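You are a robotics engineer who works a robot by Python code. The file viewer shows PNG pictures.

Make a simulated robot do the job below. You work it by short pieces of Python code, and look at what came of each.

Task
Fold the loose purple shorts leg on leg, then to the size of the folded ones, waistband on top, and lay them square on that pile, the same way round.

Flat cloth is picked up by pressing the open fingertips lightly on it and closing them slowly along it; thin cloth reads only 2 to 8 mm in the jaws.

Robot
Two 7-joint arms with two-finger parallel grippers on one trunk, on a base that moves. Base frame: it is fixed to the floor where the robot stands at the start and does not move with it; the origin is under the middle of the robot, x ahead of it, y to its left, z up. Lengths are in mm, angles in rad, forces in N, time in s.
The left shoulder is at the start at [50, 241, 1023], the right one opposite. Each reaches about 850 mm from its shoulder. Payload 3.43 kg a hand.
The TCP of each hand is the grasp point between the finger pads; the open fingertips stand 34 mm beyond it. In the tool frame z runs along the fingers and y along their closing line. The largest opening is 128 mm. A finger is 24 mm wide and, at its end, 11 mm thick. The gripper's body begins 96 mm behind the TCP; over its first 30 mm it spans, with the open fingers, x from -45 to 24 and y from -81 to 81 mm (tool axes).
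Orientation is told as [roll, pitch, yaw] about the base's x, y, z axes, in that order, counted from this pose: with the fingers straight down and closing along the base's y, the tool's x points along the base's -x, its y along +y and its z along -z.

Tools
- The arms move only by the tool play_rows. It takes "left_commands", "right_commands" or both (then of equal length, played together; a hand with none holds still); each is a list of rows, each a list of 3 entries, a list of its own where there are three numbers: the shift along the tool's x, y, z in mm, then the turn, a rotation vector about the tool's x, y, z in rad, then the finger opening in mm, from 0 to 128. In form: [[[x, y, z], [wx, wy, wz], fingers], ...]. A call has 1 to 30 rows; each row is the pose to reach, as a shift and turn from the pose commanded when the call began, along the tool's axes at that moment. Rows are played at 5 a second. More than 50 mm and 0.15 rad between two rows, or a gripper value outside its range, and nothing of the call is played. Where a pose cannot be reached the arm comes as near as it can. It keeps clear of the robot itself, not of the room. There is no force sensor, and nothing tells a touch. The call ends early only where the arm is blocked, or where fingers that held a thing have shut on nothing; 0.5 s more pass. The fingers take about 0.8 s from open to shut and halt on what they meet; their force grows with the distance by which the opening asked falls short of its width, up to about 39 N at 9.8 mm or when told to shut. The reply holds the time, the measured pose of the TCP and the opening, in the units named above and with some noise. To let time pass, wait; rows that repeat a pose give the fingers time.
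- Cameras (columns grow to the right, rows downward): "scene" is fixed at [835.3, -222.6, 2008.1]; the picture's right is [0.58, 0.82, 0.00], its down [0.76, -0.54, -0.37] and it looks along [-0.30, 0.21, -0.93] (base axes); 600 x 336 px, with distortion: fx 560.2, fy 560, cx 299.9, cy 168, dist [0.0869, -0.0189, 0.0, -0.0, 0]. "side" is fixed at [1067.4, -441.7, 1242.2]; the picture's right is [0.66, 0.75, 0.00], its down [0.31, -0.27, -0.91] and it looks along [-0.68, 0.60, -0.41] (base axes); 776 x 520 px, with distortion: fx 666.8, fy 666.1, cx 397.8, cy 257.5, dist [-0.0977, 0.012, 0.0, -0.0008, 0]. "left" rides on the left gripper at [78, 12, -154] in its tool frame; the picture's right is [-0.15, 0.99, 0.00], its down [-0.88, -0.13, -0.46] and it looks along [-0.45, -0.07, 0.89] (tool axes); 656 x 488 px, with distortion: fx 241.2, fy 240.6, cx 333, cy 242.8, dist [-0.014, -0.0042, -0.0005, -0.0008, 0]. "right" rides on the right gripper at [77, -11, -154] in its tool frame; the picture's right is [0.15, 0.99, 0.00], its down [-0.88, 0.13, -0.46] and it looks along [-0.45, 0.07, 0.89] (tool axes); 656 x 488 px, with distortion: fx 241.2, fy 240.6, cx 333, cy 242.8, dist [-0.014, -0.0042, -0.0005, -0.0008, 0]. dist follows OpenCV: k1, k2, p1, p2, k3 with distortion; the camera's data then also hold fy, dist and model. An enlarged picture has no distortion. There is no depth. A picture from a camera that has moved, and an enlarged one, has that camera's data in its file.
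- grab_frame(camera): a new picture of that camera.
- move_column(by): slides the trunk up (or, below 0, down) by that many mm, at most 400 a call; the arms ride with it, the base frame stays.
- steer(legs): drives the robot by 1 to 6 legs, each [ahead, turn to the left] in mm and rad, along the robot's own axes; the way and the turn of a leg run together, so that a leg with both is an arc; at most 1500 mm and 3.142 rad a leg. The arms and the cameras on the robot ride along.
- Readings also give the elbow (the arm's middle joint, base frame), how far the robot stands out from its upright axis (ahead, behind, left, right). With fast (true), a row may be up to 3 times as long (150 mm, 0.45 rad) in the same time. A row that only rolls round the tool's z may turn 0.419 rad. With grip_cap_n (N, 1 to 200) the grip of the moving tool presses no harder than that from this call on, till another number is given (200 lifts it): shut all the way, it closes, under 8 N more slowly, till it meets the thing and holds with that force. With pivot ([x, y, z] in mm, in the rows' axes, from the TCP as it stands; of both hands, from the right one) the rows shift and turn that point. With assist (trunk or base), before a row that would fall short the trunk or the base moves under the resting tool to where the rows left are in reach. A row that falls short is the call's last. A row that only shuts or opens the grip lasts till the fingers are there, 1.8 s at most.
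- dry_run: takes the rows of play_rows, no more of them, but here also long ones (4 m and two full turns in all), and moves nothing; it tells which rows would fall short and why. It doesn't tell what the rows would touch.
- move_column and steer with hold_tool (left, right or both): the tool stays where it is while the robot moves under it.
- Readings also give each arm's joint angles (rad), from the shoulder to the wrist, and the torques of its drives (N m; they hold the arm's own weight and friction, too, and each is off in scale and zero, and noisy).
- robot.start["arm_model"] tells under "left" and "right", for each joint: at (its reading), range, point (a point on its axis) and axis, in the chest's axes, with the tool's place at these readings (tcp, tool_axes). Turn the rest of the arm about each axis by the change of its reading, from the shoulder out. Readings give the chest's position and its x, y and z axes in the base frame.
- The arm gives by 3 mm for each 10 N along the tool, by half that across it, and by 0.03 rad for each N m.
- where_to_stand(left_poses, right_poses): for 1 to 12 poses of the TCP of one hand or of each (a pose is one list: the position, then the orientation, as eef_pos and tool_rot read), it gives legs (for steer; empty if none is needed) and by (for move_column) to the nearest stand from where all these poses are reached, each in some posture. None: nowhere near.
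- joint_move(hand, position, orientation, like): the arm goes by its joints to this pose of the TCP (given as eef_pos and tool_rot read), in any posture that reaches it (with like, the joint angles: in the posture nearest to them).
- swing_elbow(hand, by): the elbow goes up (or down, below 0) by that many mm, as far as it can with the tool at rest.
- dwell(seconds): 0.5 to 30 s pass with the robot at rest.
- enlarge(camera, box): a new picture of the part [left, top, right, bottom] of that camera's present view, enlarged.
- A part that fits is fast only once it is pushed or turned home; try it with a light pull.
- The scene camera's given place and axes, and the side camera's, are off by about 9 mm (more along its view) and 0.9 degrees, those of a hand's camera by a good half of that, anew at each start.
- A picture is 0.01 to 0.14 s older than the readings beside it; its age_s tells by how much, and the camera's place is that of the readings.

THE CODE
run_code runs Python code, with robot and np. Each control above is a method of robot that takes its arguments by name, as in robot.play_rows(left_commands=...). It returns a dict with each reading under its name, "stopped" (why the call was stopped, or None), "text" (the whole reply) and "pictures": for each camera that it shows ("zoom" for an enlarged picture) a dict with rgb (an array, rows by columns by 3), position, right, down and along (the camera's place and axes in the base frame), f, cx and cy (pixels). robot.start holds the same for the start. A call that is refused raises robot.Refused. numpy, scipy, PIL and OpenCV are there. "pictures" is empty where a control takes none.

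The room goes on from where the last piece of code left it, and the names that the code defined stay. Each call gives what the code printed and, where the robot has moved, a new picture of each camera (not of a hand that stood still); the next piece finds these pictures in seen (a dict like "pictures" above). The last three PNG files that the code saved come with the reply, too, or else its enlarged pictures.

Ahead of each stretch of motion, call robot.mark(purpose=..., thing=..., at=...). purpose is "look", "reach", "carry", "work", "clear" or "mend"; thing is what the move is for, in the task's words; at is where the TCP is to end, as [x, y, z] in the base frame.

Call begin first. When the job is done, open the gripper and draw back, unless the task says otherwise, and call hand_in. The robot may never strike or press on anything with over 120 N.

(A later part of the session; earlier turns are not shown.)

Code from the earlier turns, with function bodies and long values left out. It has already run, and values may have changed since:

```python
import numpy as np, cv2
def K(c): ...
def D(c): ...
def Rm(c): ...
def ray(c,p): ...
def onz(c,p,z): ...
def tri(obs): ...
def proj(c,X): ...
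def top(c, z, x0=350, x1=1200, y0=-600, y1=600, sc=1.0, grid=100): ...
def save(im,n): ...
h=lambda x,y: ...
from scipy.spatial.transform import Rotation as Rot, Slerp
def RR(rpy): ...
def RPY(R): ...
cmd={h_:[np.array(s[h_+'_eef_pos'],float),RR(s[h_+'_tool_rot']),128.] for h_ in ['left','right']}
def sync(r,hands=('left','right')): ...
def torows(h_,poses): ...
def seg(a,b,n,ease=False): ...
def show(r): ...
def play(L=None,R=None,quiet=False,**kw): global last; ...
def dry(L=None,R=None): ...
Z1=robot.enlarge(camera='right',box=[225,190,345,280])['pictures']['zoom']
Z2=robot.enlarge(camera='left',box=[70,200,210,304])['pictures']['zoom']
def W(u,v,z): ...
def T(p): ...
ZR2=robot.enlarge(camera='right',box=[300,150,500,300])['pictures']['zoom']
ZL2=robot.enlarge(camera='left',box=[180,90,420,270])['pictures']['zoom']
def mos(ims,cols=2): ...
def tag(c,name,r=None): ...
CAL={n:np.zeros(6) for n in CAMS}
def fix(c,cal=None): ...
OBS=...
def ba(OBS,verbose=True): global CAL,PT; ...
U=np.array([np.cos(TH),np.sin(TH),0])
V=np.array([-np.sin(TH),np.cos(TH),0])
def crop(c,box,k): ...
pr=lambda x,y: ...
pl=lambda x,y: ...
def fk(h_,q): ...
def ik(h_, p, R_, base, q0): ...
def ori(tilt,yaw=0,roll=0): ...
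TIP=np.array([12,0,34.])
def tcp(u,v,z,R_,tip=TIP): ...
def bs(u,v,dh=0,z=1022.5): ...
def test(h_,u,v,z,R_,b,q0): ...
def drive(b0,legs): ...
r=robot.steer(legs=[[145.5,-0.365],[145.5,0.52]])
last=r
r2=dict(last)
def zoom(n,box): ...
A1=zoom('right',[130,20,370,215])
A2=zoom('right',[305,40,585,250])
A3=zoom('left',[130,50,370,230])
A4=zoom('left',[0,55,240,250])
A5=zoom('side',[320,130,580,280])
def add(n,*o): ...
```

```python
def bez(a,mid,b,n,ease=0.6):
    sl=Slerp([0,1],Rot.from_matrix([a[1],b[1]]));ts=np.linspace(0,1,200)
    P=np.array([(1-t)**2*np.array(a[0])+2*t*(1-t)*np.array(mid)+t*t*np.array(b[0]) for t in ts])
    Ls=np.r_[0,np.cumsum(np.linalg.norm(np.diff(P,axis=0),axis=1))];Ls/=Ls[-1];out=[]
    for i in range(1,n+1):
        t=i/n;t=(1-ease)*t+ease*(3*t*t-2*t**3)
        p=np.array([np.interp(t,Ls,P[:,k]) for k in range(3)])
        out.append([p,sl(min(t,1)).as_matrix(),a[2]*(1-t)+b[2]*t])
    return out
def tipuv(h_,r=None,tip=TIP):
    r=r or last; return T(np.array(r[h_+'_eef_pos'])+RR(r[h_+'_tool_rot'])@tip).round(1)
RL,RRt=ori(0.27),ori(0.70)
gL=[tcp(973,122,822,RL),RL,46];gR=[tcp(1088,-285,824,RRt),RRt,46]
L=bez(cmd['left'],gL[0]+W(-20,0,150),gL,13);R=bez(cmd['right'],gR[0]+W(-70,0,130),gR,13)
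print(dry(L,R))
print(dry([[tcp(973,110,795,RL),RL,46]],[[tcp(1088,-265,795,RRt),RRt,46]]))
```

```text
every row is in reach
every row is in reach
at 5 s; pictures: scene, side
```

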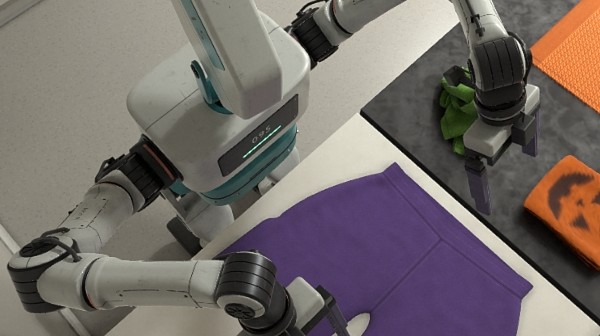

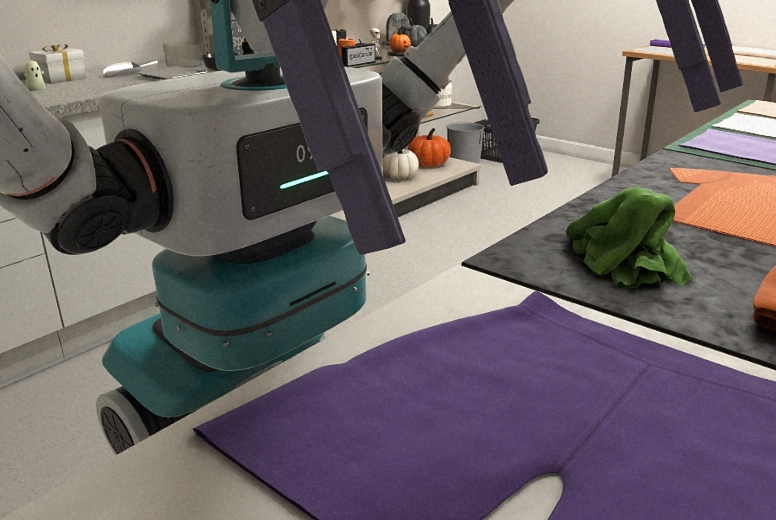

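```python
robot.mark(purpose='reach',thing='far waist and hem corners of the loose purple shorts',at=gR[0].round().tolist())
r=play(L,R);print(tipuv('left'),tipuv('right'))
B1=zoom('left',[230,130,440,300]);B2=zoom('right',[230,130,440,300])
save(mos([B1['rgb'],B2['rgb']]),'m1.png')
```

```text
left [945.0, 271.2, 857.5] [-0.002, -0.274, 0.157] w 45.9 | cmd [945.  271.1 858. ] [ 0.    -0.27   0.155] | q [1.836, 0.239, -2.079, 0.668, 1.979, -1.257, 0.375] tq [19.19, 0.18, 2.82, -1.49, -0.02, 0.37, -0.09] elbow [584.0, 304.0, 1092.0]
right [1106.5, -114.5, 856.8] [0.002, -0.702, 0.154] w 46.2 | cmd [1106.4 -115.6  857.7] [ 0.    -0.7    0.155] | q [1.712, 0.141, -2.063, 0.504, -1.351, 0.813, -2.728] tq [19.14, 0.79, 2.39, -2.85, -0.16, -0.79, 0.07] elbow [679.0, -253.0, 1056.0]
stopped None base [283.1, -44.5, 0.149] chest [285.5, -41.9, 1021.7] out [830.0, 280.0, 370.0, 340.0] t 8.1
[973.2 122.  821.5] [1088.4 -283.9  823.1]
at 8 s; pictures: scene, right, left, side, m1.png
```

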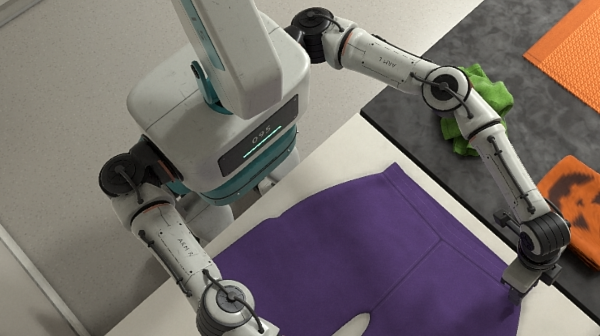

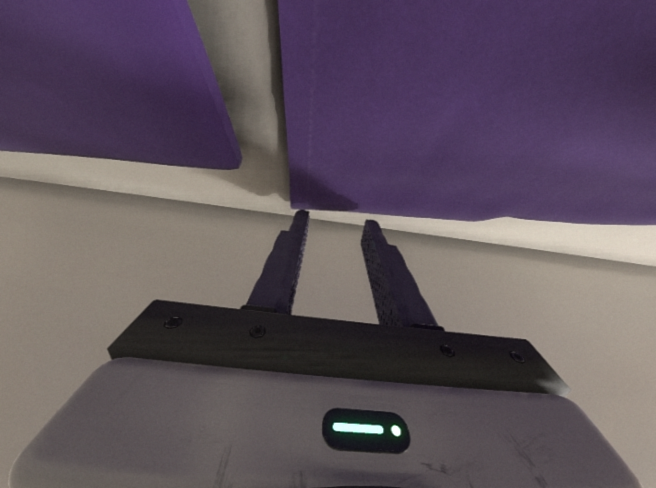

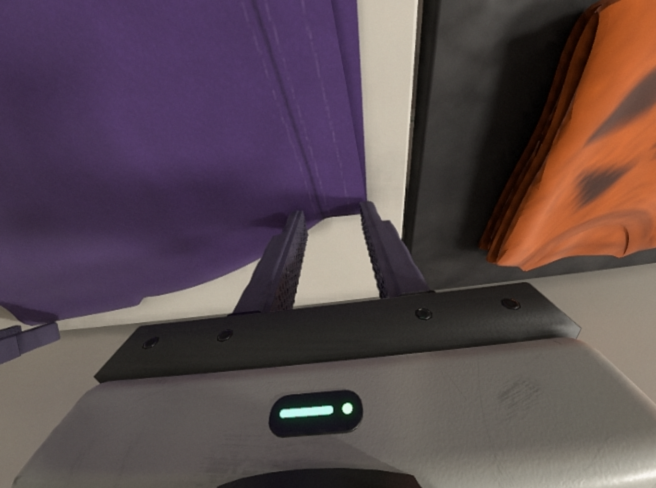

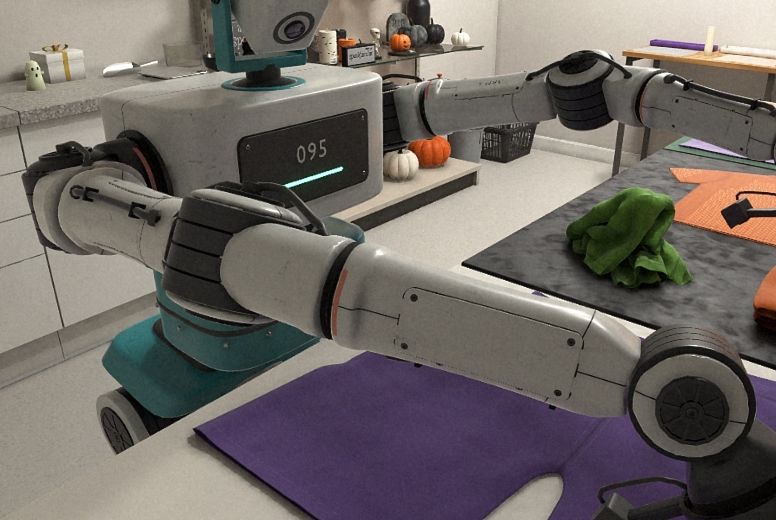

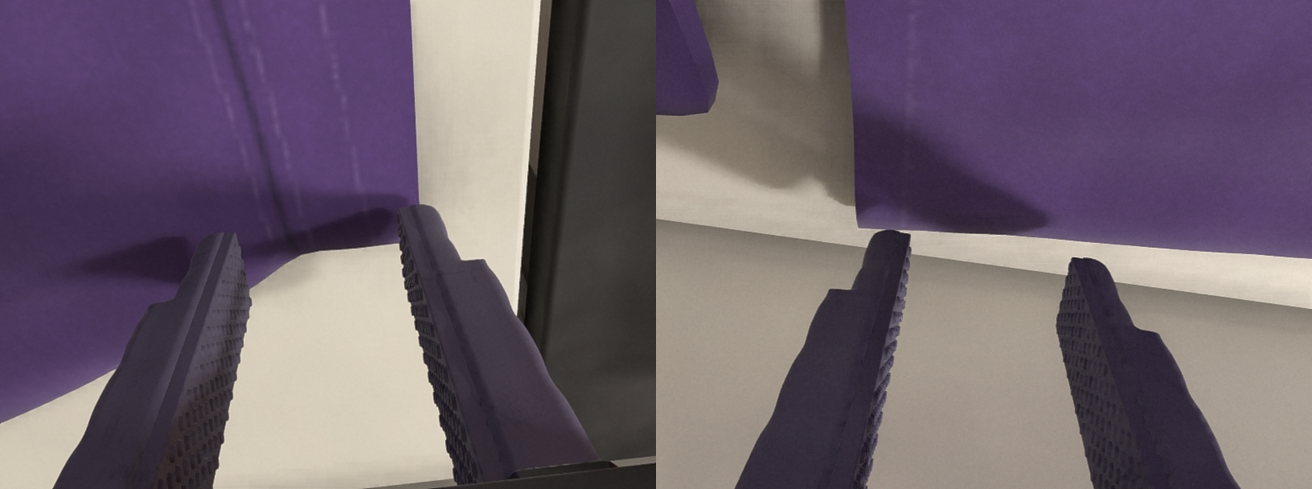

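```python
r3=dict(last); P3={k:tag(dict(seen[k]),k,r3) for k in seen}
add('waistF2',(B1,(301,255)));add('hemF',(B2,(859-656,228)));add('notchF',(P3['right'],(504,217)),(P3['left'],(146,297)))
ba(OBS,False)
for n in ['waistF','waistF2','hemF','notchF','tabFR','crotch','seamT']: print(n,T(PT[n]).round(1),tri([(fix(c),p) for c,p in OBS[n]])[1])
for h_,c in [('left',B1),('right',B2)]:
    p=np.array(last[h_+'_eef_pos']);R_=RR(last[h_+'_tool_rot'])
    print(h_,[proj(fix(c),p+R_@np.array([x,y,34]))[0].round(0) for y in(-23,23) for x in (12,-12)])
print(CAL)
```

```text
waistF [991.4 157.7 810.8] [2.4, 0.3, 1.9, 0.1, 0.5]
waistF2 [990.1 117.4 812. ] [1.4, 1.1, 1.4, 0.5, 0.7, 0.7]
hemF [1107.3 -321.3  810.7] [1.2, 0.6, 0.5, 0.4, 0.6, 0.4]
notchF [1083.  -131.   802.6] [0.6, 0.5, 1.0, 0.5, 1.0, 1.4]
tabFR [1147.2 -717.8  794.7] [1.3, 0.9, 1.7, 1.3]
crotch [ 797.2 -133.5  802.2] [1.7, 0.7, 1.5, 0.8, 0.8, 0.3, 0.5]
seamT [796.8  95.8 804.5] [0.3, 3.0, 2.2, 2.8, 0.3, 1.8]
left [array([231., 237.]), array([247., 310.]), array([386., 215.]), array([394., 290.])]
right [array([244., 238.]), array([236., 312.]), array([399., 260.]), array([384., 331.])]
{'scene': array([ 2.25692147, -0.76126417,  3.96836825,  0.00782256, -0.00663087,
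        0.00627958]), 'side': array([-3.82419078e+00,  1.58961780e+00,  4.72012756e+00, -5.65224041e-03,
       -6.71253212e-03,  2.01903878e-03]), 'left': array([ 1.13127603e+00,  1.34872178e+00, -3.76311769e+00, -3.95918300e-03,
       -8.18185495e-03,  4.21157796e-04]), 'right': array([ 4.38671242e+00, -2.22091186e+00, -1.77733109e+00, -7.95713758e-03,
        2.53644204e-03, -2.21629260e-03])}
at 8 s; pictures: none, as the robot has not moved
```

```python
def avg(n=6):
    out={h_:[] for h_ in ['left','right']};tq={h_:[] for h_ in out}
    for i in range(n):
        r=robot.grab_frame(camera='side')
        for h_ in out:
            if h_+'_eef_pos' in r: out[h_].append(tipuv(h_,r));tq[h_].append(r[h_+'_joint torques'])
    for h_ in out:
        if out[h_]: print(h_,'tip',np.mean(out[h_],0).round(1),'cmd',T(cmd[h_][0]+cmd[h_][1]@TIP).round(1),'tq',np.mean(tq[h_],0).round(2))
        else: print(r.keys())
avg(3)
gL=[tcp(972,121,798,RL),RL,46];gR=[tcp(1089,-286,798,RRt),RRt,46]
def ramp(a,b,fr): return [[np.array(a[0])*(1-t)+np.array(b[0])*t,Slerp([0,1],Rot.from_matrix([a[1],b[1]]))(t).as_matrix(),a[2]*(1-t)+b[2]*t] for t in fr]
r=play(ramp(cmd['left'],gL,[.45,.8,1]),ramp(cmd['right'],gR,[.45,.8,1]));print(tipuv('left'),tipuv('right'))
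B1=zoom('left',[260,150,410,270]);B2=zoom('right',[260,150,410,270])
save(mos([B1['rgb'],B2['rgb']]),'m1.png')
```

```text
dict_keys(['stopped', 'text', 'taken', 'pictures'])
dict_keys(['stopped', 'text', 'taken', 'pictures'])
left [944.5, 271.0, 838.6] [0.0, -0.279, 0.159] w 45.9 | cmd [944.1 270.  834. ] [ 0.    -0.27   0.155] | q [1.822, 0.243, -2.128, 0.698, 2.002, -1.201, 0.391] tq [13.79, -0.14, 1.74, -0.57, 0.14, 0.05, -0.04] elbow [585.0, 306.0, 1088.0]
right [1107.3, -115.3, 835.8] [0.002, -0.709, 0.154] w 46.2 | cmd [1107.5 -116.4  831.7] [ 0.    -0.7    0.155] | q [1.674, 0.14, -2.072, 0.497, -1.363, 0.77, -2.717] tq [15.42, 0.87, 1.56, -1.71, 0.09, 0.05, 0.08] elbow [680.0, -253.0, 1045.0]
stopped None base [283.1, -44.6, 0.149] chest [284.3, -42.2, 1022.6] out [830.0, 280.0, 370.0, 340.0] t 9.0
[972.8 121.9 802.6] [1089.3 -284.8  802.2]
at 9 s; pictures: scene, right, left, side, m1.png
```

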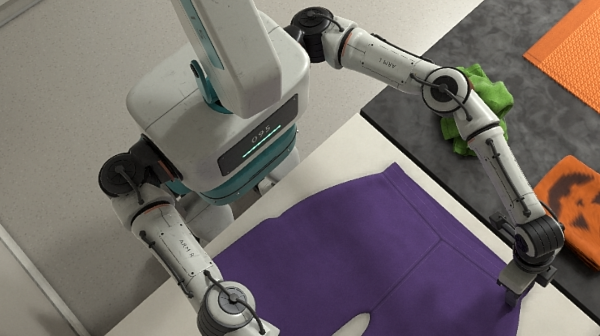

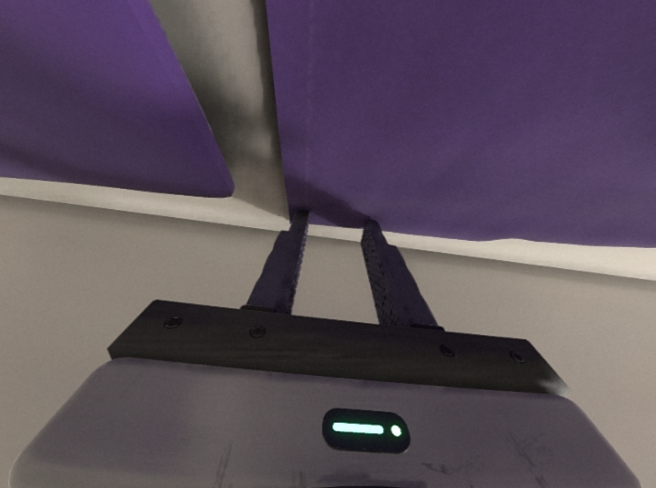

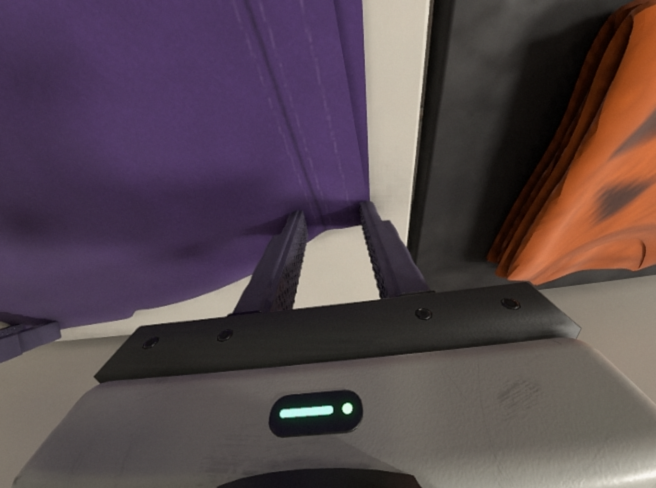

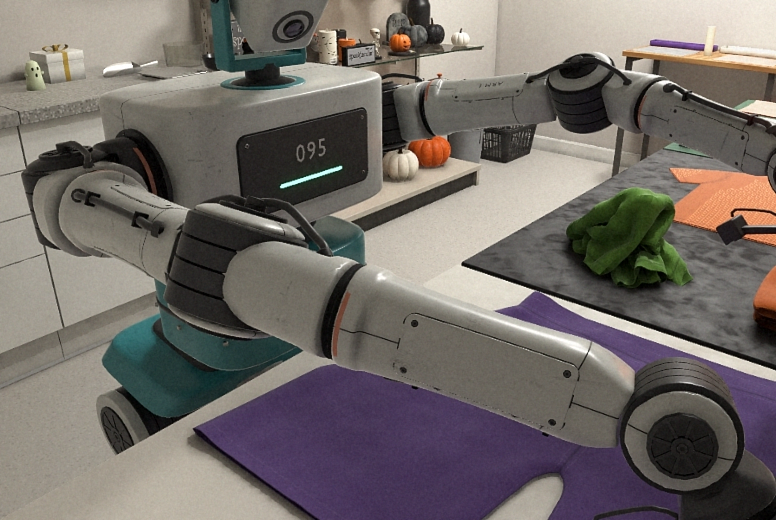

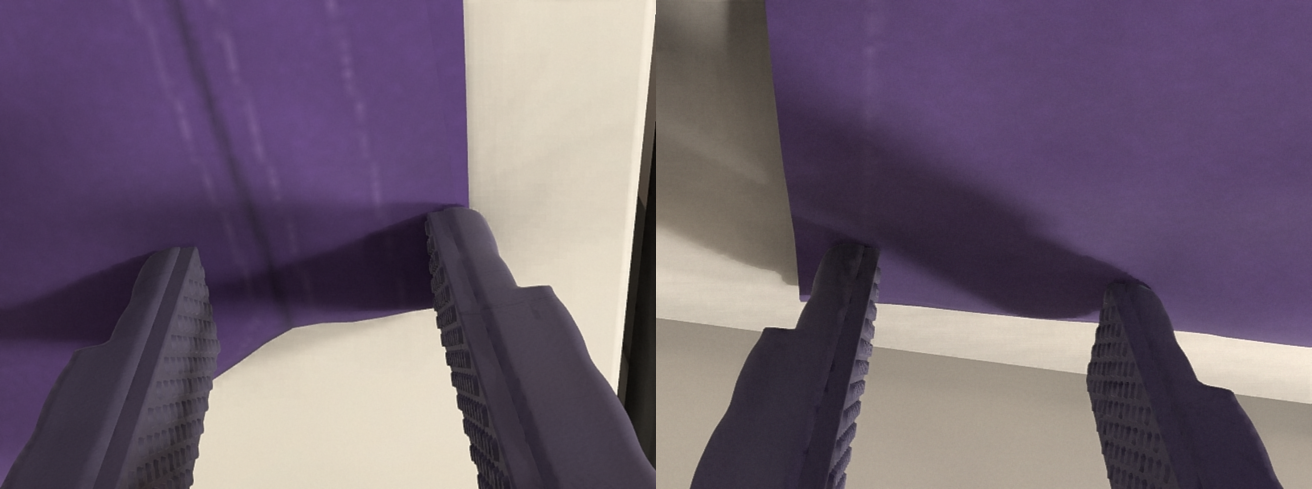

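```python
ws=[41,35,29,23,17,11,0,0,0]
sh=[1,3.5,6.5,9.5,12.5,15.5,18,19,19]
L=[[tcp(972,121-d,799,RL),RL,w] for w,d in zip(ws,sh)]
R=[[tcp(1089,-286+d,798.5,RRt),RRt,w] for w,d in zip(ws,sh)]
r=play(L,R);print(tipuv('left'),tipuv('right'))
B1=zoom('left',[240,130,430,280]);B2=zoom('right',[240,130,430,280])
save(mos([B1['rgb'],B2['rgb']]),'m1.png')
```

```text
left [947.2, 253.2, 839.4] [0.002, -0.274, 0.161] w 3.9 | cmd [947.1 251.2 835. ] [ 0.    -0.27   0.155] | q [1.813, 0.199, -2.114, 0.667, 1.997, -1.22, 0.412] tq [13.74, -1.36, 2.26, -0.09, 0.54, 0.11, -0.11] elbow [590.0, 293.0, 1086.0]
right [1105.0, -98.6, 835.9] [0.005, -0.705, 0.147] w 3.6 | cmd [1104.6  -97.6  832.2] [ 0.    -0.7    0.155] | q [1.665, 0.094, -2.066, 0.456, -1.365, 0.787, -2.705] tq [15.35, -0.41, 2.31, -2.39, 0.36, -0.28, 0.0] elbow [679.0, -238.0, 1042.0]
stopped None base [283.1, -44.5, 0.149] chest [284.4, -42.1, 1022.3] out [830.0, 280.0, 360.0, 320.0] t 11.1
[972.6 104.  803.4] [1089.4 -267.9  802.2]
at 11 s; pictures: scene, right, left, side, m1.png
```

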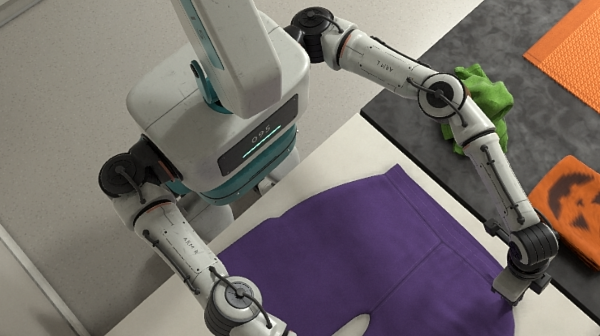

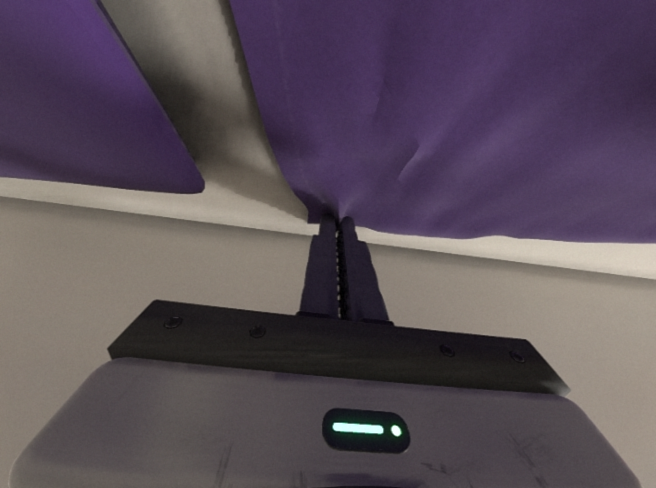

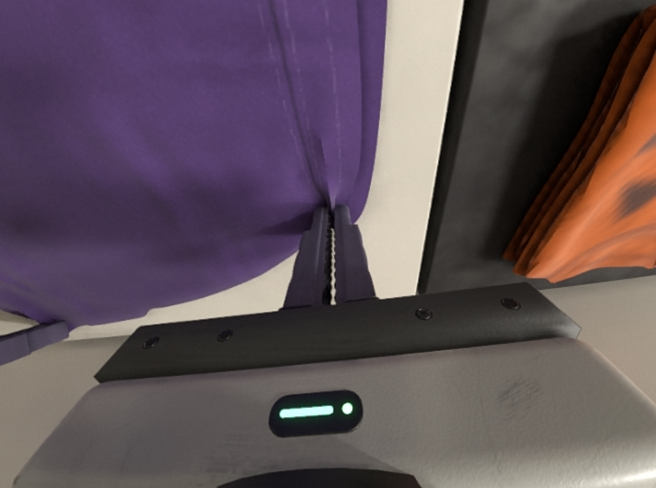

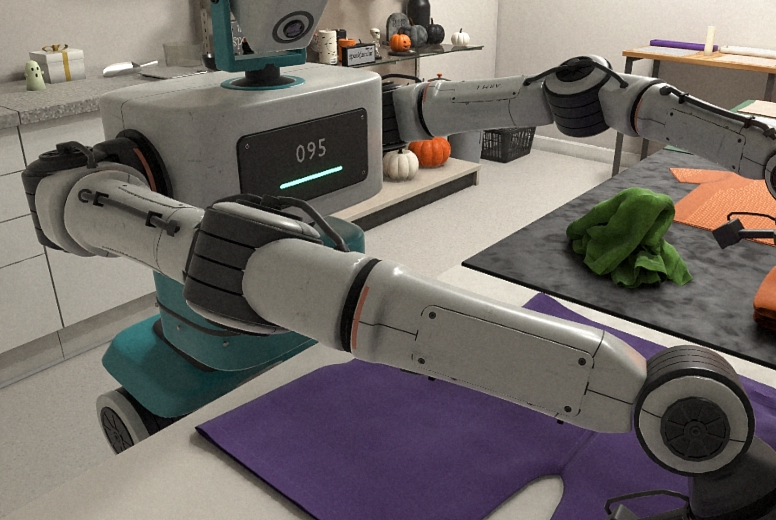

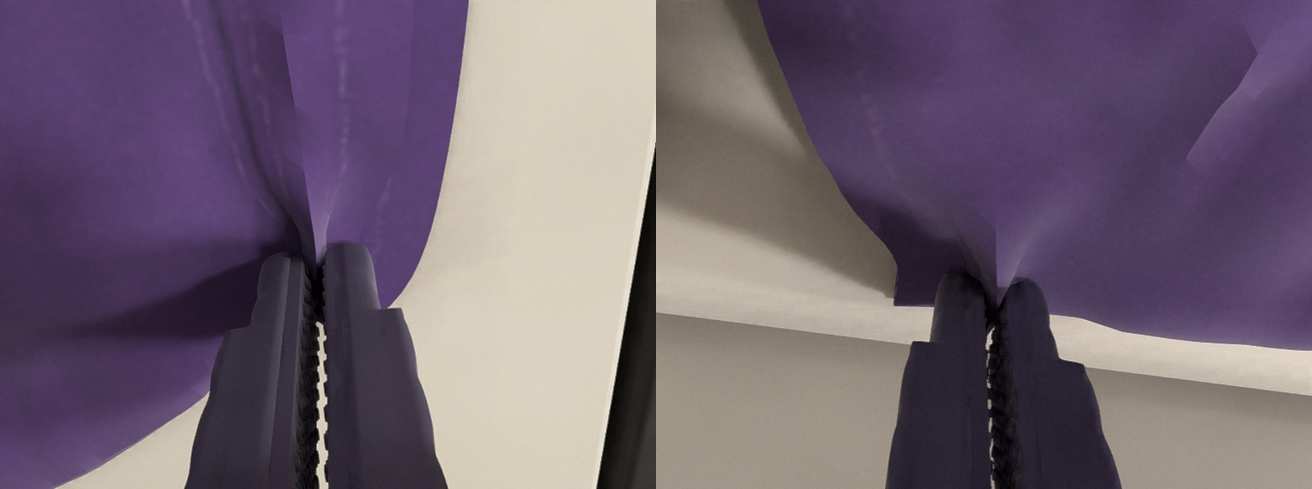

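```python
UC=796;ZT=802
phis=np.radians([3,8,15,23,32,41,50,59,68,76,83,89,93])
def fr(ph): return np.interp(np.degrees(ph),[0,15,30,45,70,95],[1,0.89,0.83,0.80,0.80,0.82])
L=[];R=[]
for ph in phis:
    k=ph/phis[-1]
    a=ori(0.27+0.48*k);b=ori(0.70+0.25*k)
    L.append([tcp(UC+176*fr(ph)*np.cos(ph),103+2*k,ZT+176*fr(ph)*np.sin(ph),a),a,0])
    R.append([tcp(UC+293*fr(ph)*np.cos(ph),-267-3*k,ZT+293*fr(ph)*np.sin(ph),b),b,0])
t=dry(L,R);print(t)
if t.startswith('every'):
    robot.mark(purpose='work',thing='fold the purple shorts leg on leg',at=tcp(503,-270,815,ori(1.1)).round().tolist())
    r=play(L,R);print(tipuv('left'),tipuv('right'))
```

```text
every row is in reach
left [749.0, 223.5, 979.0] [-0.003, -0.747, 0.155] w 3.1 | cmd [748.6 223.2 978.9] [-0.    -0.75   0.155] | q [2.484, 0.815, -2.133, 2.176, 1.407, -1.145, 1.368] tq [10.36, -3.5, 5.04, -2.55, -0.58, 0.05, -0.17] elbow [411.0, 437.0, 1194.0]
right [795.4, -148.7, 1070.6] [0.0, -0.946, 0.157] w 3.6 | cmd [ 795.3 -149.  1071. ] [-0.    -0.95   0.155] | q [2.608, 0.822, -2.014, 2.194, -1.745, 1.225, -1.759] tq [8.01, -2.69, 4.57, -5.05, -1.05, -0.29, 0.03] elbow [523.0, -467.0, 1211.0]
stopped None base [283.2, -44.5, 0.149] chest [285.6, -42.0, 1022.9] out [530.0, 280.0, 520.0, 520.0] t 14.2
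[788.8 105.1 945.9] [ 783.5 -269.7 1041. ]
at 15 s; pictures: scene, right, left, side
```

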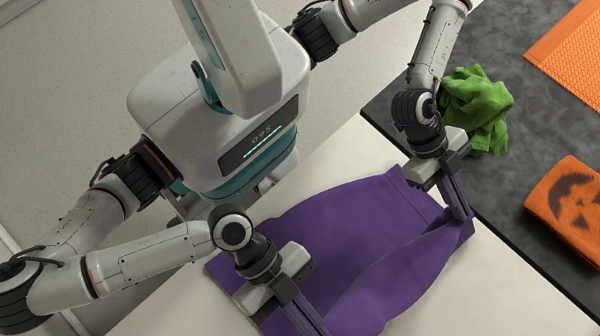

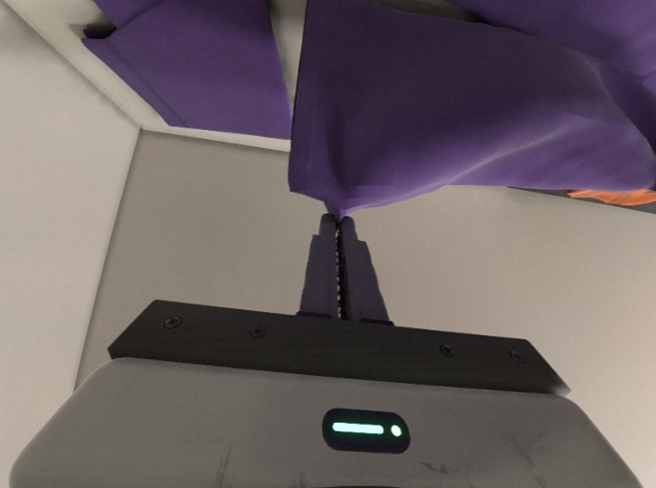

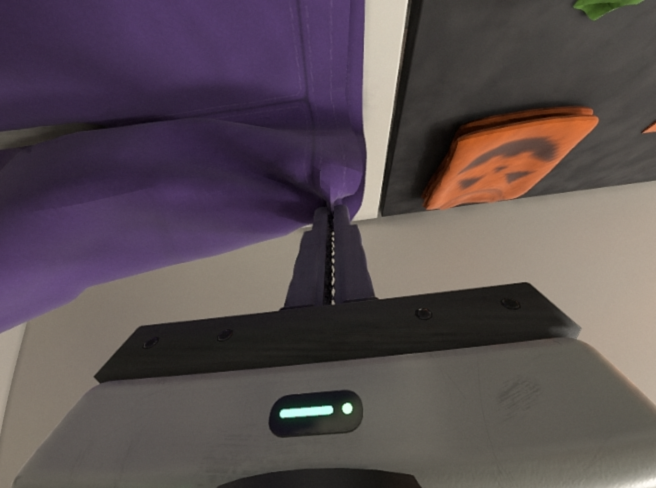

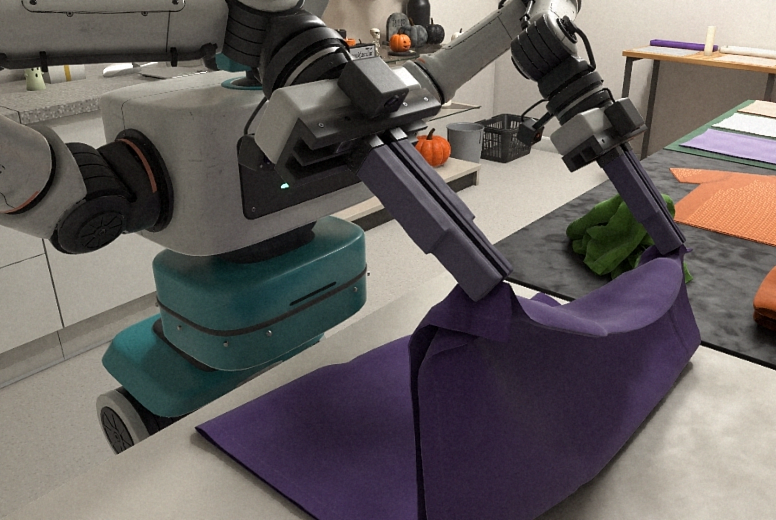

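```python
qL=np.array(last['left_joint angles']);qR=np.array(last['right_joint angles'])
b2=bs(-15,-85)
q=test('right',783,-270,1041,ori(0.95),b2,qR)
for u,z,t in [(700,990,1.0),(600,910,1.08),(500,820,1.15)]: q=test('right',u,-270,z,ori(t),b2,q)
q=test('left',789,105,946,ori(0.75),b2,qL)
for u,z,t in [(700,890,0.9),(620,820,1.0)]: q=test('left',u,105,z,ori(t),b2,q)
r=robot.steer(legs=[[-290,0]],hold_tool='both');last=r;show(r);print(tipuv('left'),tipuv('right'),T(r['chest position']))
```

```text
right 783 -270 1041 err 0.1 [ 2.06  0.31 -1.94  0.88 -1.62  0.9  -2.46] elbow [ 305. -402. 1157.]
right 700 -270 990 err 0.1 [ 2.12  0.59 -1.98  1.55 -2.01  0.94 -1.96] elbow [ 267. -483. 1156.]
right 600 -270 910 err 0.0 [ 2.02  0.8  -2.01  2.1  -2.48  1.14 -1.52] elbow [ 245. -536. 1115.]
right 500 -270 820 err 7.9 [ 2.16  0.53 -2.54  2.44 -2.83  1.37 -0.81] elbow [ 270. -474. 1162.]
left 789 105 946 err 0.2 [ 1.89  0.19 -1.91  0.6   1.67 -0.98  0.45] elbow [ 330.  197. 1112.]
left 700 105 890 err 0.1 [ 1.9   0.61 -1.91  1.54  1.02 -0.94  1.2 ] elbow [ 287.  319. 1102.]
left 620 105 820 err 0.0 [ 1.74  0.79 -1.94  1.97  0.53 -1.08  1.59] elbow [ 265.  362. 1055.]
left [750.9, 222.9, 978.9] [-0.003, -0.747, 0.154] w 3.1 | cmd [748.6 223.2 978.9] [-0.    -0.75   0.155] | q [1.897, 0.199, -1.944, 0.607, 1.7, -0.976, 0.454] tq [19.11, 0.19, 2.81, -1.27, -0.32, 0.8, -0.08] elbow [298.0, 247.0, 1115.0]
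right [796.4, -149.3, 1070.6] [0.0, -0.948, 0.155] w 3.6 | cmd [ 795.3 -149.  1071. ] [-0.    -0.95   0.155] | q [2.059, 0.29, -1.96, 0.86, -1.593, 0.894, -2.48] tq [17.6, 0.64, 4.06, -3.19, -0.6, -0.96, 0.03] elbow [363.0, -346.0, 1159.0]
stopped None base [3.6, -84.6, 0.149] chest [-0.3, -84.6, 1023.5] out [820.0, 280.0, 350.0, 380.0] t 21.3
[790.6 104.2 945.8] [ 784.4 -270.5 1041. ] [ -13.35695986  -83.53946147 1023.5       ]
at 22 s; pictures: scene, side
```

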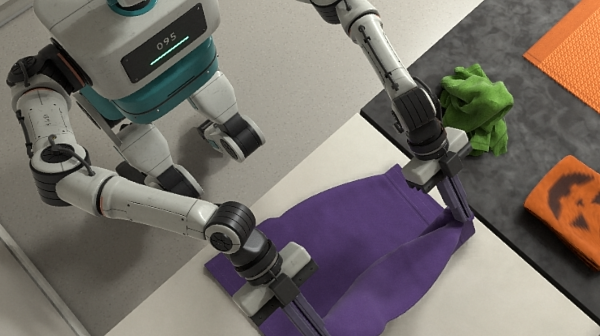

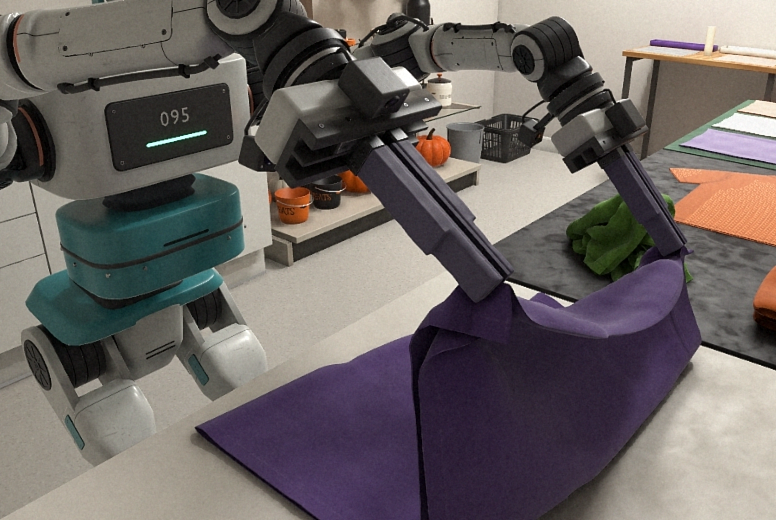

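```python
sync(last)
endL=np.array([655,105,850]);endR=np.array([548,-270,868])
a0=tipuv('left').astype(float);b0=tipuv('right').astype(float)
def tippath(h_,pts,tilts,n,w=0,ease=0.4):
    pts=np.array(pts,float);ts=np.linspace(0,1,200)
    P=np.array([(1-t)**2*pts[0]+2*t*(1-t)*pts[1]+t*t*pts[2] for t in ts]);out=[]
    for i in range(1,n+1):
        t=i/n;t=(1-ease)*t+ease*(3*t*t-2*t**3);p=[np.interp(t,ts,P[:,k]) for k in range(3)]
        R_=ori(tilts[0]*(1-t)+tilts[1]*t);out.append([tcp(*p,R_),R_,w])
    return out
L=tippath('left',[a0,[705,105,935],endL],[0.75,1.12],11)
R=tippath('right',[b0,[640,-270,1020],endR],[0.95,1.15],11)
fin=dry(L+[[tcp(630,105,818,ori(1.15)),ori(1.15),0]],R+[[tcp(512,-270,818,ori(1.15)),ori(1.15),0]]);print(fin)
t=dry(L,R);print(t)
if t.startswith('every'):
    r=play(L,R);print(tipuv('left'),tipuv('right'))
```

```text
right hand would fall short: row 12 (row 12: joint 3, 5 at its end (1 is at the shoulder); short by 12.0 mm and 0.017 rad; another posture of the arm reaches the last pose; with assist the robot looks for a place from which the rows are in reach)
every row is in reach
left [605.9, 200.7, 875.3] [0.002, -1.119, 0.152] w 3.1 | cmd [605.9 200.9 875.6] [ 0.    -1.12   0.155] | q [1.922, 0.7, -2.161, 1.911, 0.431, -0.995, 1.796] tq [14.14, -1.55, 6.13, -0.56, -0.68, -0.2, -0.16] elbow [221.0, 381.0, 1098.0]
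right [556.9, -185.7, 892.8] [0.005, -1.148, 0.154] w 3.6 | cmd [ 557.3 -186.2  892.8] [ 0.    -1.15   0.155] | q [2.054, 0.784, -2.236, 2.327, -2.768, 1.253, -1.206] tq [11.15, -1.32, 5.12, -1.21, -0.78, 0.34, -0.06] elbow [323.0, -490.0, 1119.0]
stopped None base [3.6, -84.6, 0.149] chest [-0.2, -84.6, 1023.0] out [680.0, 280.0, 500.0, 520.0] t 24.5
[655.  104.7 849.7] [ 547.6 -269.3  867.9]
at 25 s; pictures: scene, right, left, side
```

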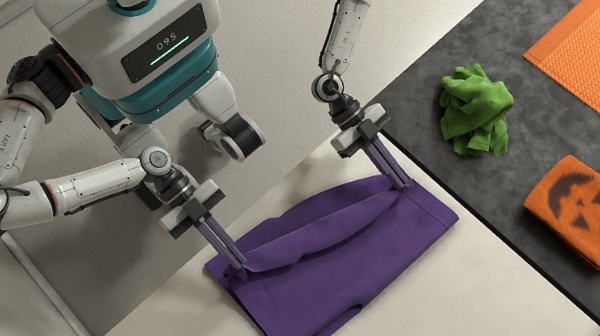

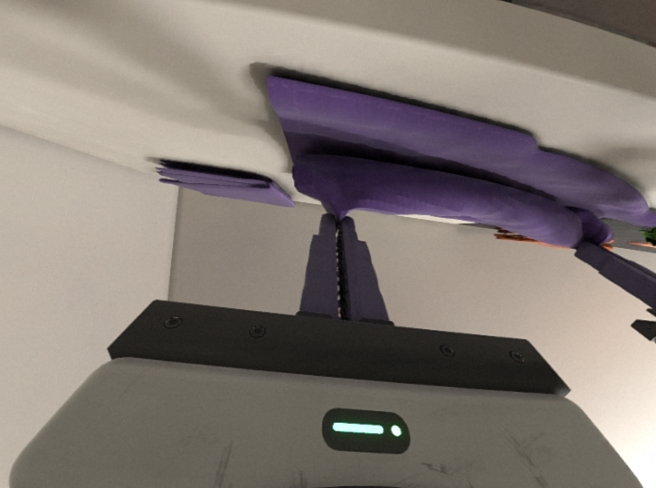

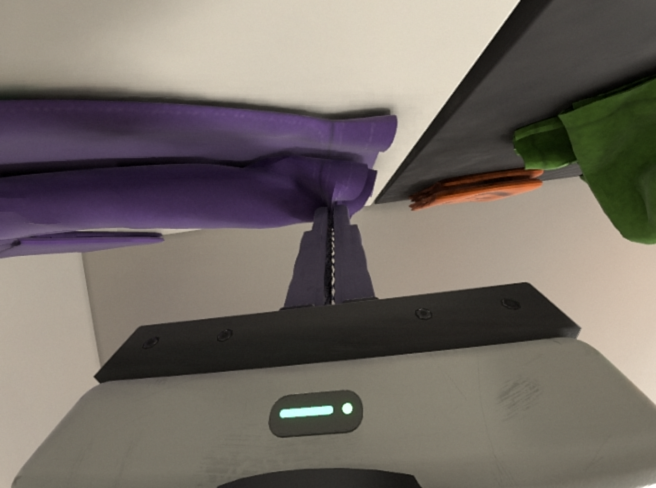

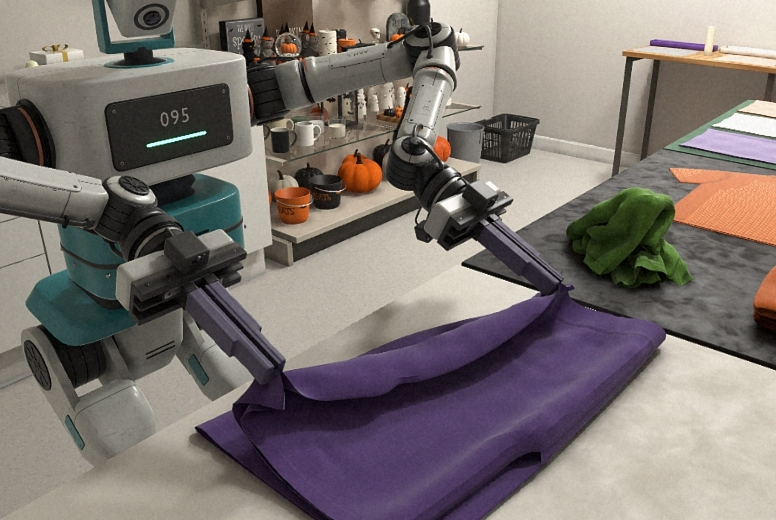

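```python
def G(n): return fix(tag(dict(robot.grab_frame(camera=n)['pictures'][n]),n,last))
def FZ(n,box): return fix(zoom(n,box))
def topuv(c,z,u0=420,u1=1160,v0=-720,v1=260,sc=1.0,grid=50,pts=None):
    us=np.arange(u1,u0,-1/sc); vs=np.arange(v1,v0,-1/sc)
    A,B=np.meshgrid(us,vs,indexing='ij')
    X=A.ravel()[:,None]*U+B.ravel()[:,None]*V+np.array([0,0,z])
    uv=proj(c,X).astype(np.float32)
    im=cv2.remap(np.ascontiguousarray(c['rgb']),uv[:,0].reshape(A.shape),uv[:,1].reshape(A.shape),cv2.INTER_CUBIC)
    im=(255*(im/255.)**0.75).astype(np.uint8)
    ov=im.copy()
    for x in range(int(np.ceil(u0/grid))*grid,int(u1),grid):
        r_=int((u1-x)*sc); cv2.line(ov,(0,r_),(im.shape[1],r_),(0,255,255),1)
    for y in range(int(np.ceil(v0/grid))*grid,int(v1),grid):
        q=int((v1-y)*sc); cv2.line(ov,(q,0),(q,im.shape[0]),(0,255,255),1)
    im=cv2.addWeighted(im,0.75,ov,0.25,0)
    for x in range(int(np.ceil(u0/grid))*grid,int(u1),grid): cv2.putText(im,str(x),(2,int((u1-x)*sc)-2),0,0.42,(255,40,0),1)
    for y in range(int(np.ceil(v0/grid))*grid,int(v1),grid): cv2.putText(im,str(y),(int((v1-y)*sc)+2,12),0,0.42,(255,40,0),1)
    for p in (pts or []): cv2.circle(im,(int((v1-p[1])*sc),int((u1-p[0])*sc)),3,(255,255,0),-1)
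    return im
orig=[T(PT[n]) for n in ['hemN','waistN','waistN2','crotch','seamT','hemNi','notchN']]
c1=FZ('scene',[180,150,490,336]);c2=FZ('side',[180,250,690,520])
save(np.vstack([topuv(c1,808,430,870,-400,230,1.6,pts=orig),topuv(c2,808,430,870,-400,230,1.6,pts=orig)]),'t1.png')
save(cv2.resize(c2['rgb'],None,fx=1.8,fy=1.8,interpolation=cv2.INTER_CUBIC),'z1.png')
```

```text
at 25 s; pictures: t1.png, z1.png
```

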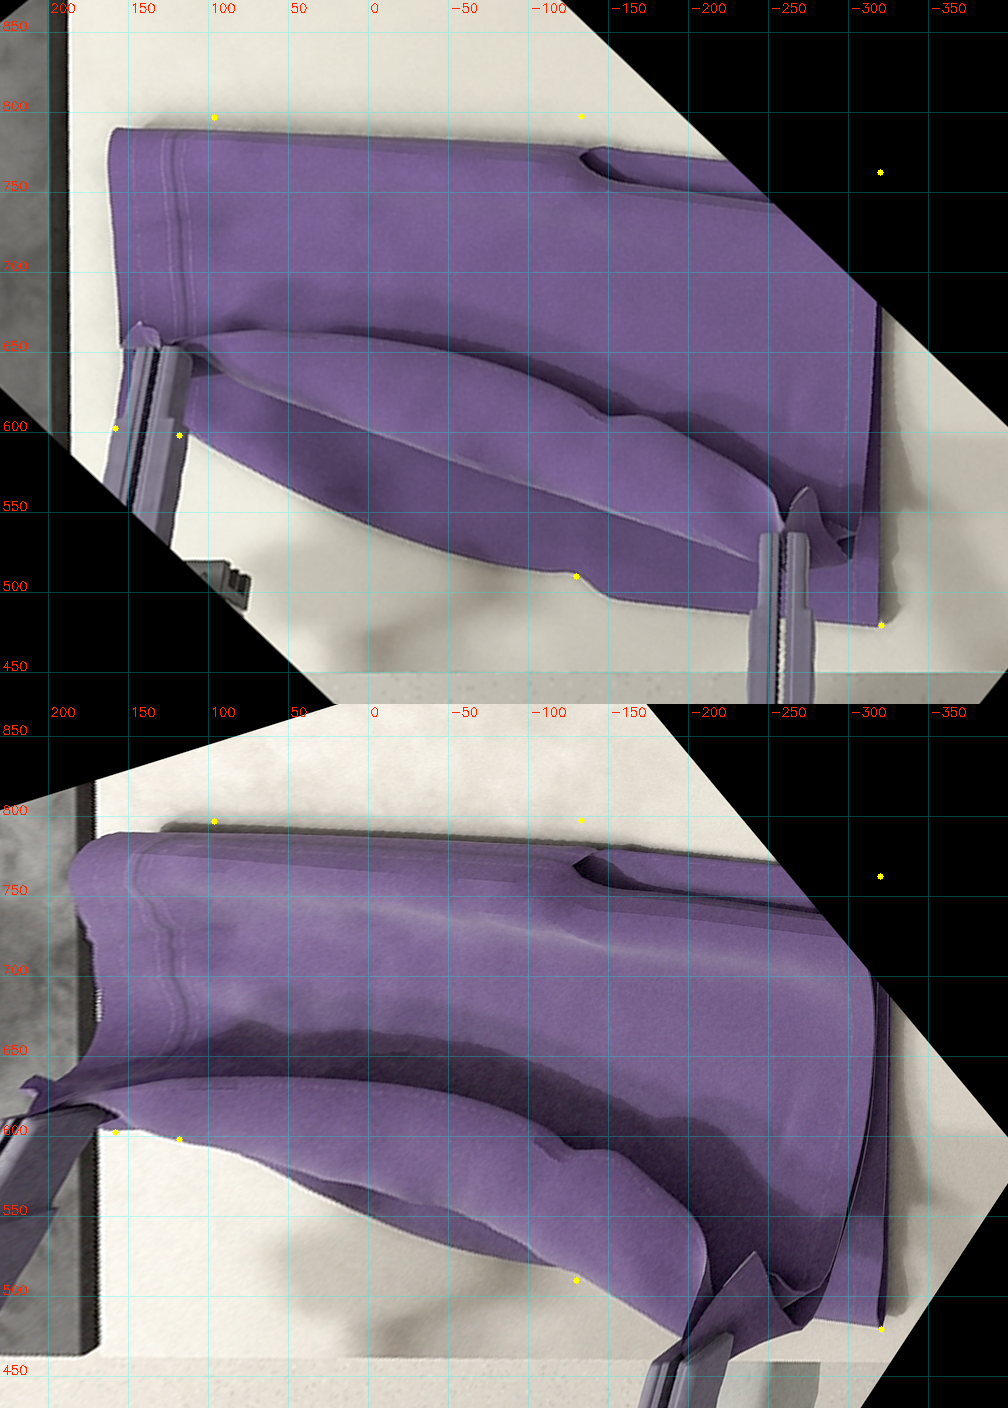

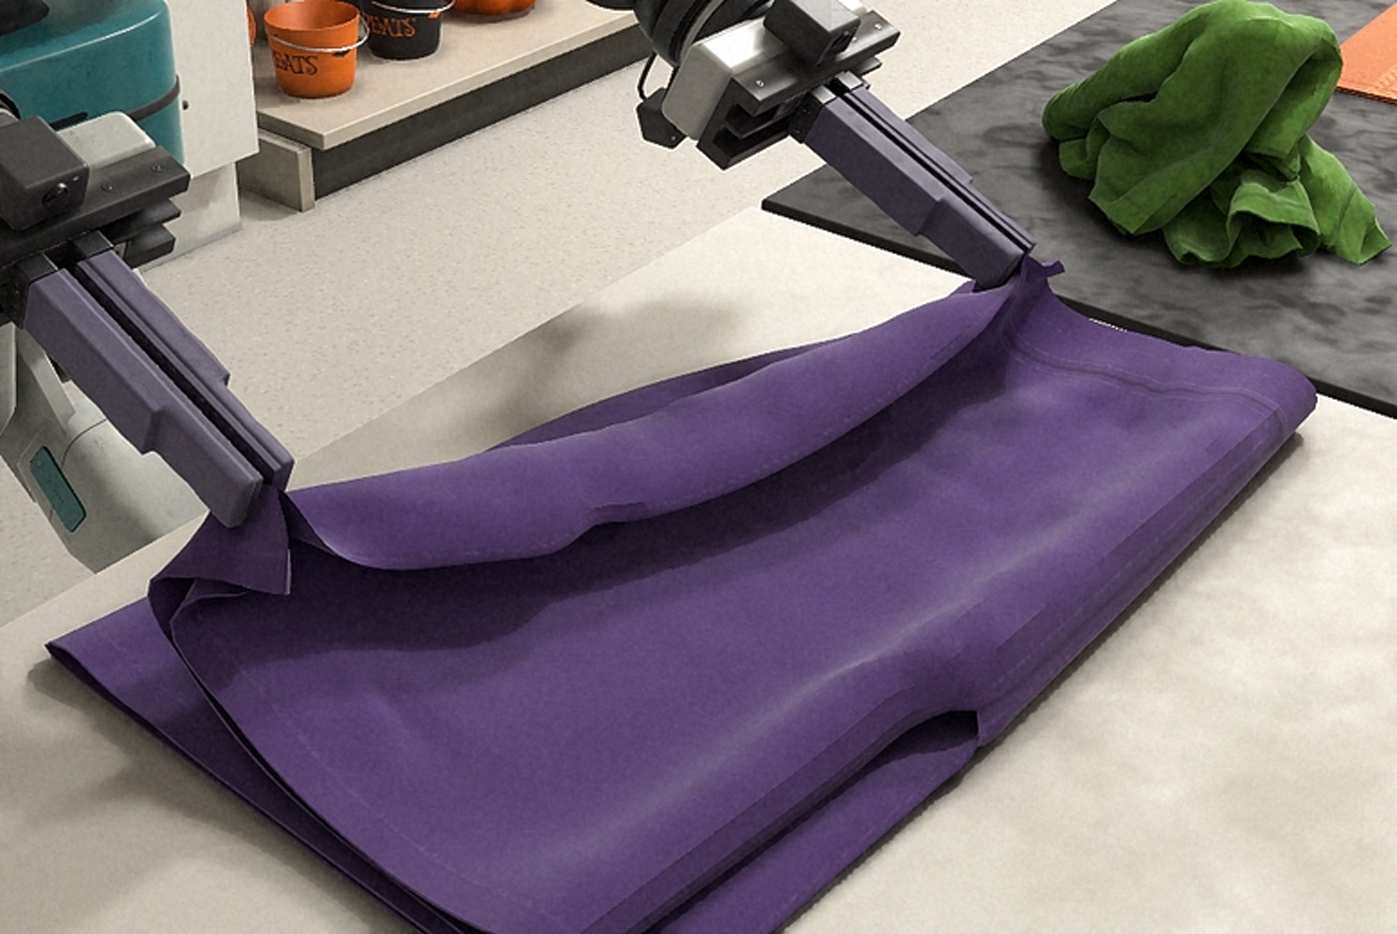

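```python
a0=T(cmd['left'][0]+cmd['left'][1]@TIP);b0=T(cmd['right'][0]+cmd['right'][1]@TIP)
L=tippath('left',[a0,[745,105,885],[785,105,950]],[1.12,1.0],11)
R=tippath('right',[b0,[730,-269,945],[788,-266,1062]],[1.15,1.15],11)
t=dry(L,R);print(t)
if t.startswith('every'):
    robot.mark(purpose='mend',thing='top leg of the purple shorts, laid 25 mm too far',at=R[-1][0].round().tolist())
    r=play(L,R);print(tipuv('left'),tipuv('right'))
    c1=FZ('scene',[180,150,490,336]);c2=FZ('side',[180,200,720,520])
    save(np.vstack([topuv(c1,803,430,900,-400,230,1.4,pts=orig),topuv(c2,803,430,900,-400,230,1.4,pts=orig)]),'t1.png')
```

```text
every row is in reach
left [737.4, 221.4, 978.1] [-0.004, -0.997, 0.154] w 3.1 | cmd [737.5 221.5 978.5] [-0.    -1.     0.155] | q [1.995, 0.408, -2.091, 1.143, 1.258, -0.716, 1.03] tq [17.45, -1.02, 5.08, -2.12, -0.6, 0.55, -0.06] elbow [265.0, 307.0, 1135.0]
right [793.8, -144.8, 1086.3] [0.003, -1.147, 0.155] w 3.6 | cmd [ 793.8 -145.2 1086.8] [ 0.    -1.15   0.155] | q [2.142, 0.363, -2.101, 1.112, -1.862, 0.705, -2.11] tq [17.45, 0.49, 4.66, -4.08, -0.77, -0.76, 0.04] elbow [350.0, -371.0, 1175.0]
stopped None base [3.6, -84.6, 0.149] chest [-0.0, -84.5, 1023.6] out [810.0, 280.0, 420.0, 410.0] t 27.3
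[784.8 104.7 949.6] [ 788.  -265.5 1061.4]
at 29 s; pictures: scene, right, left, side, t1.png
```

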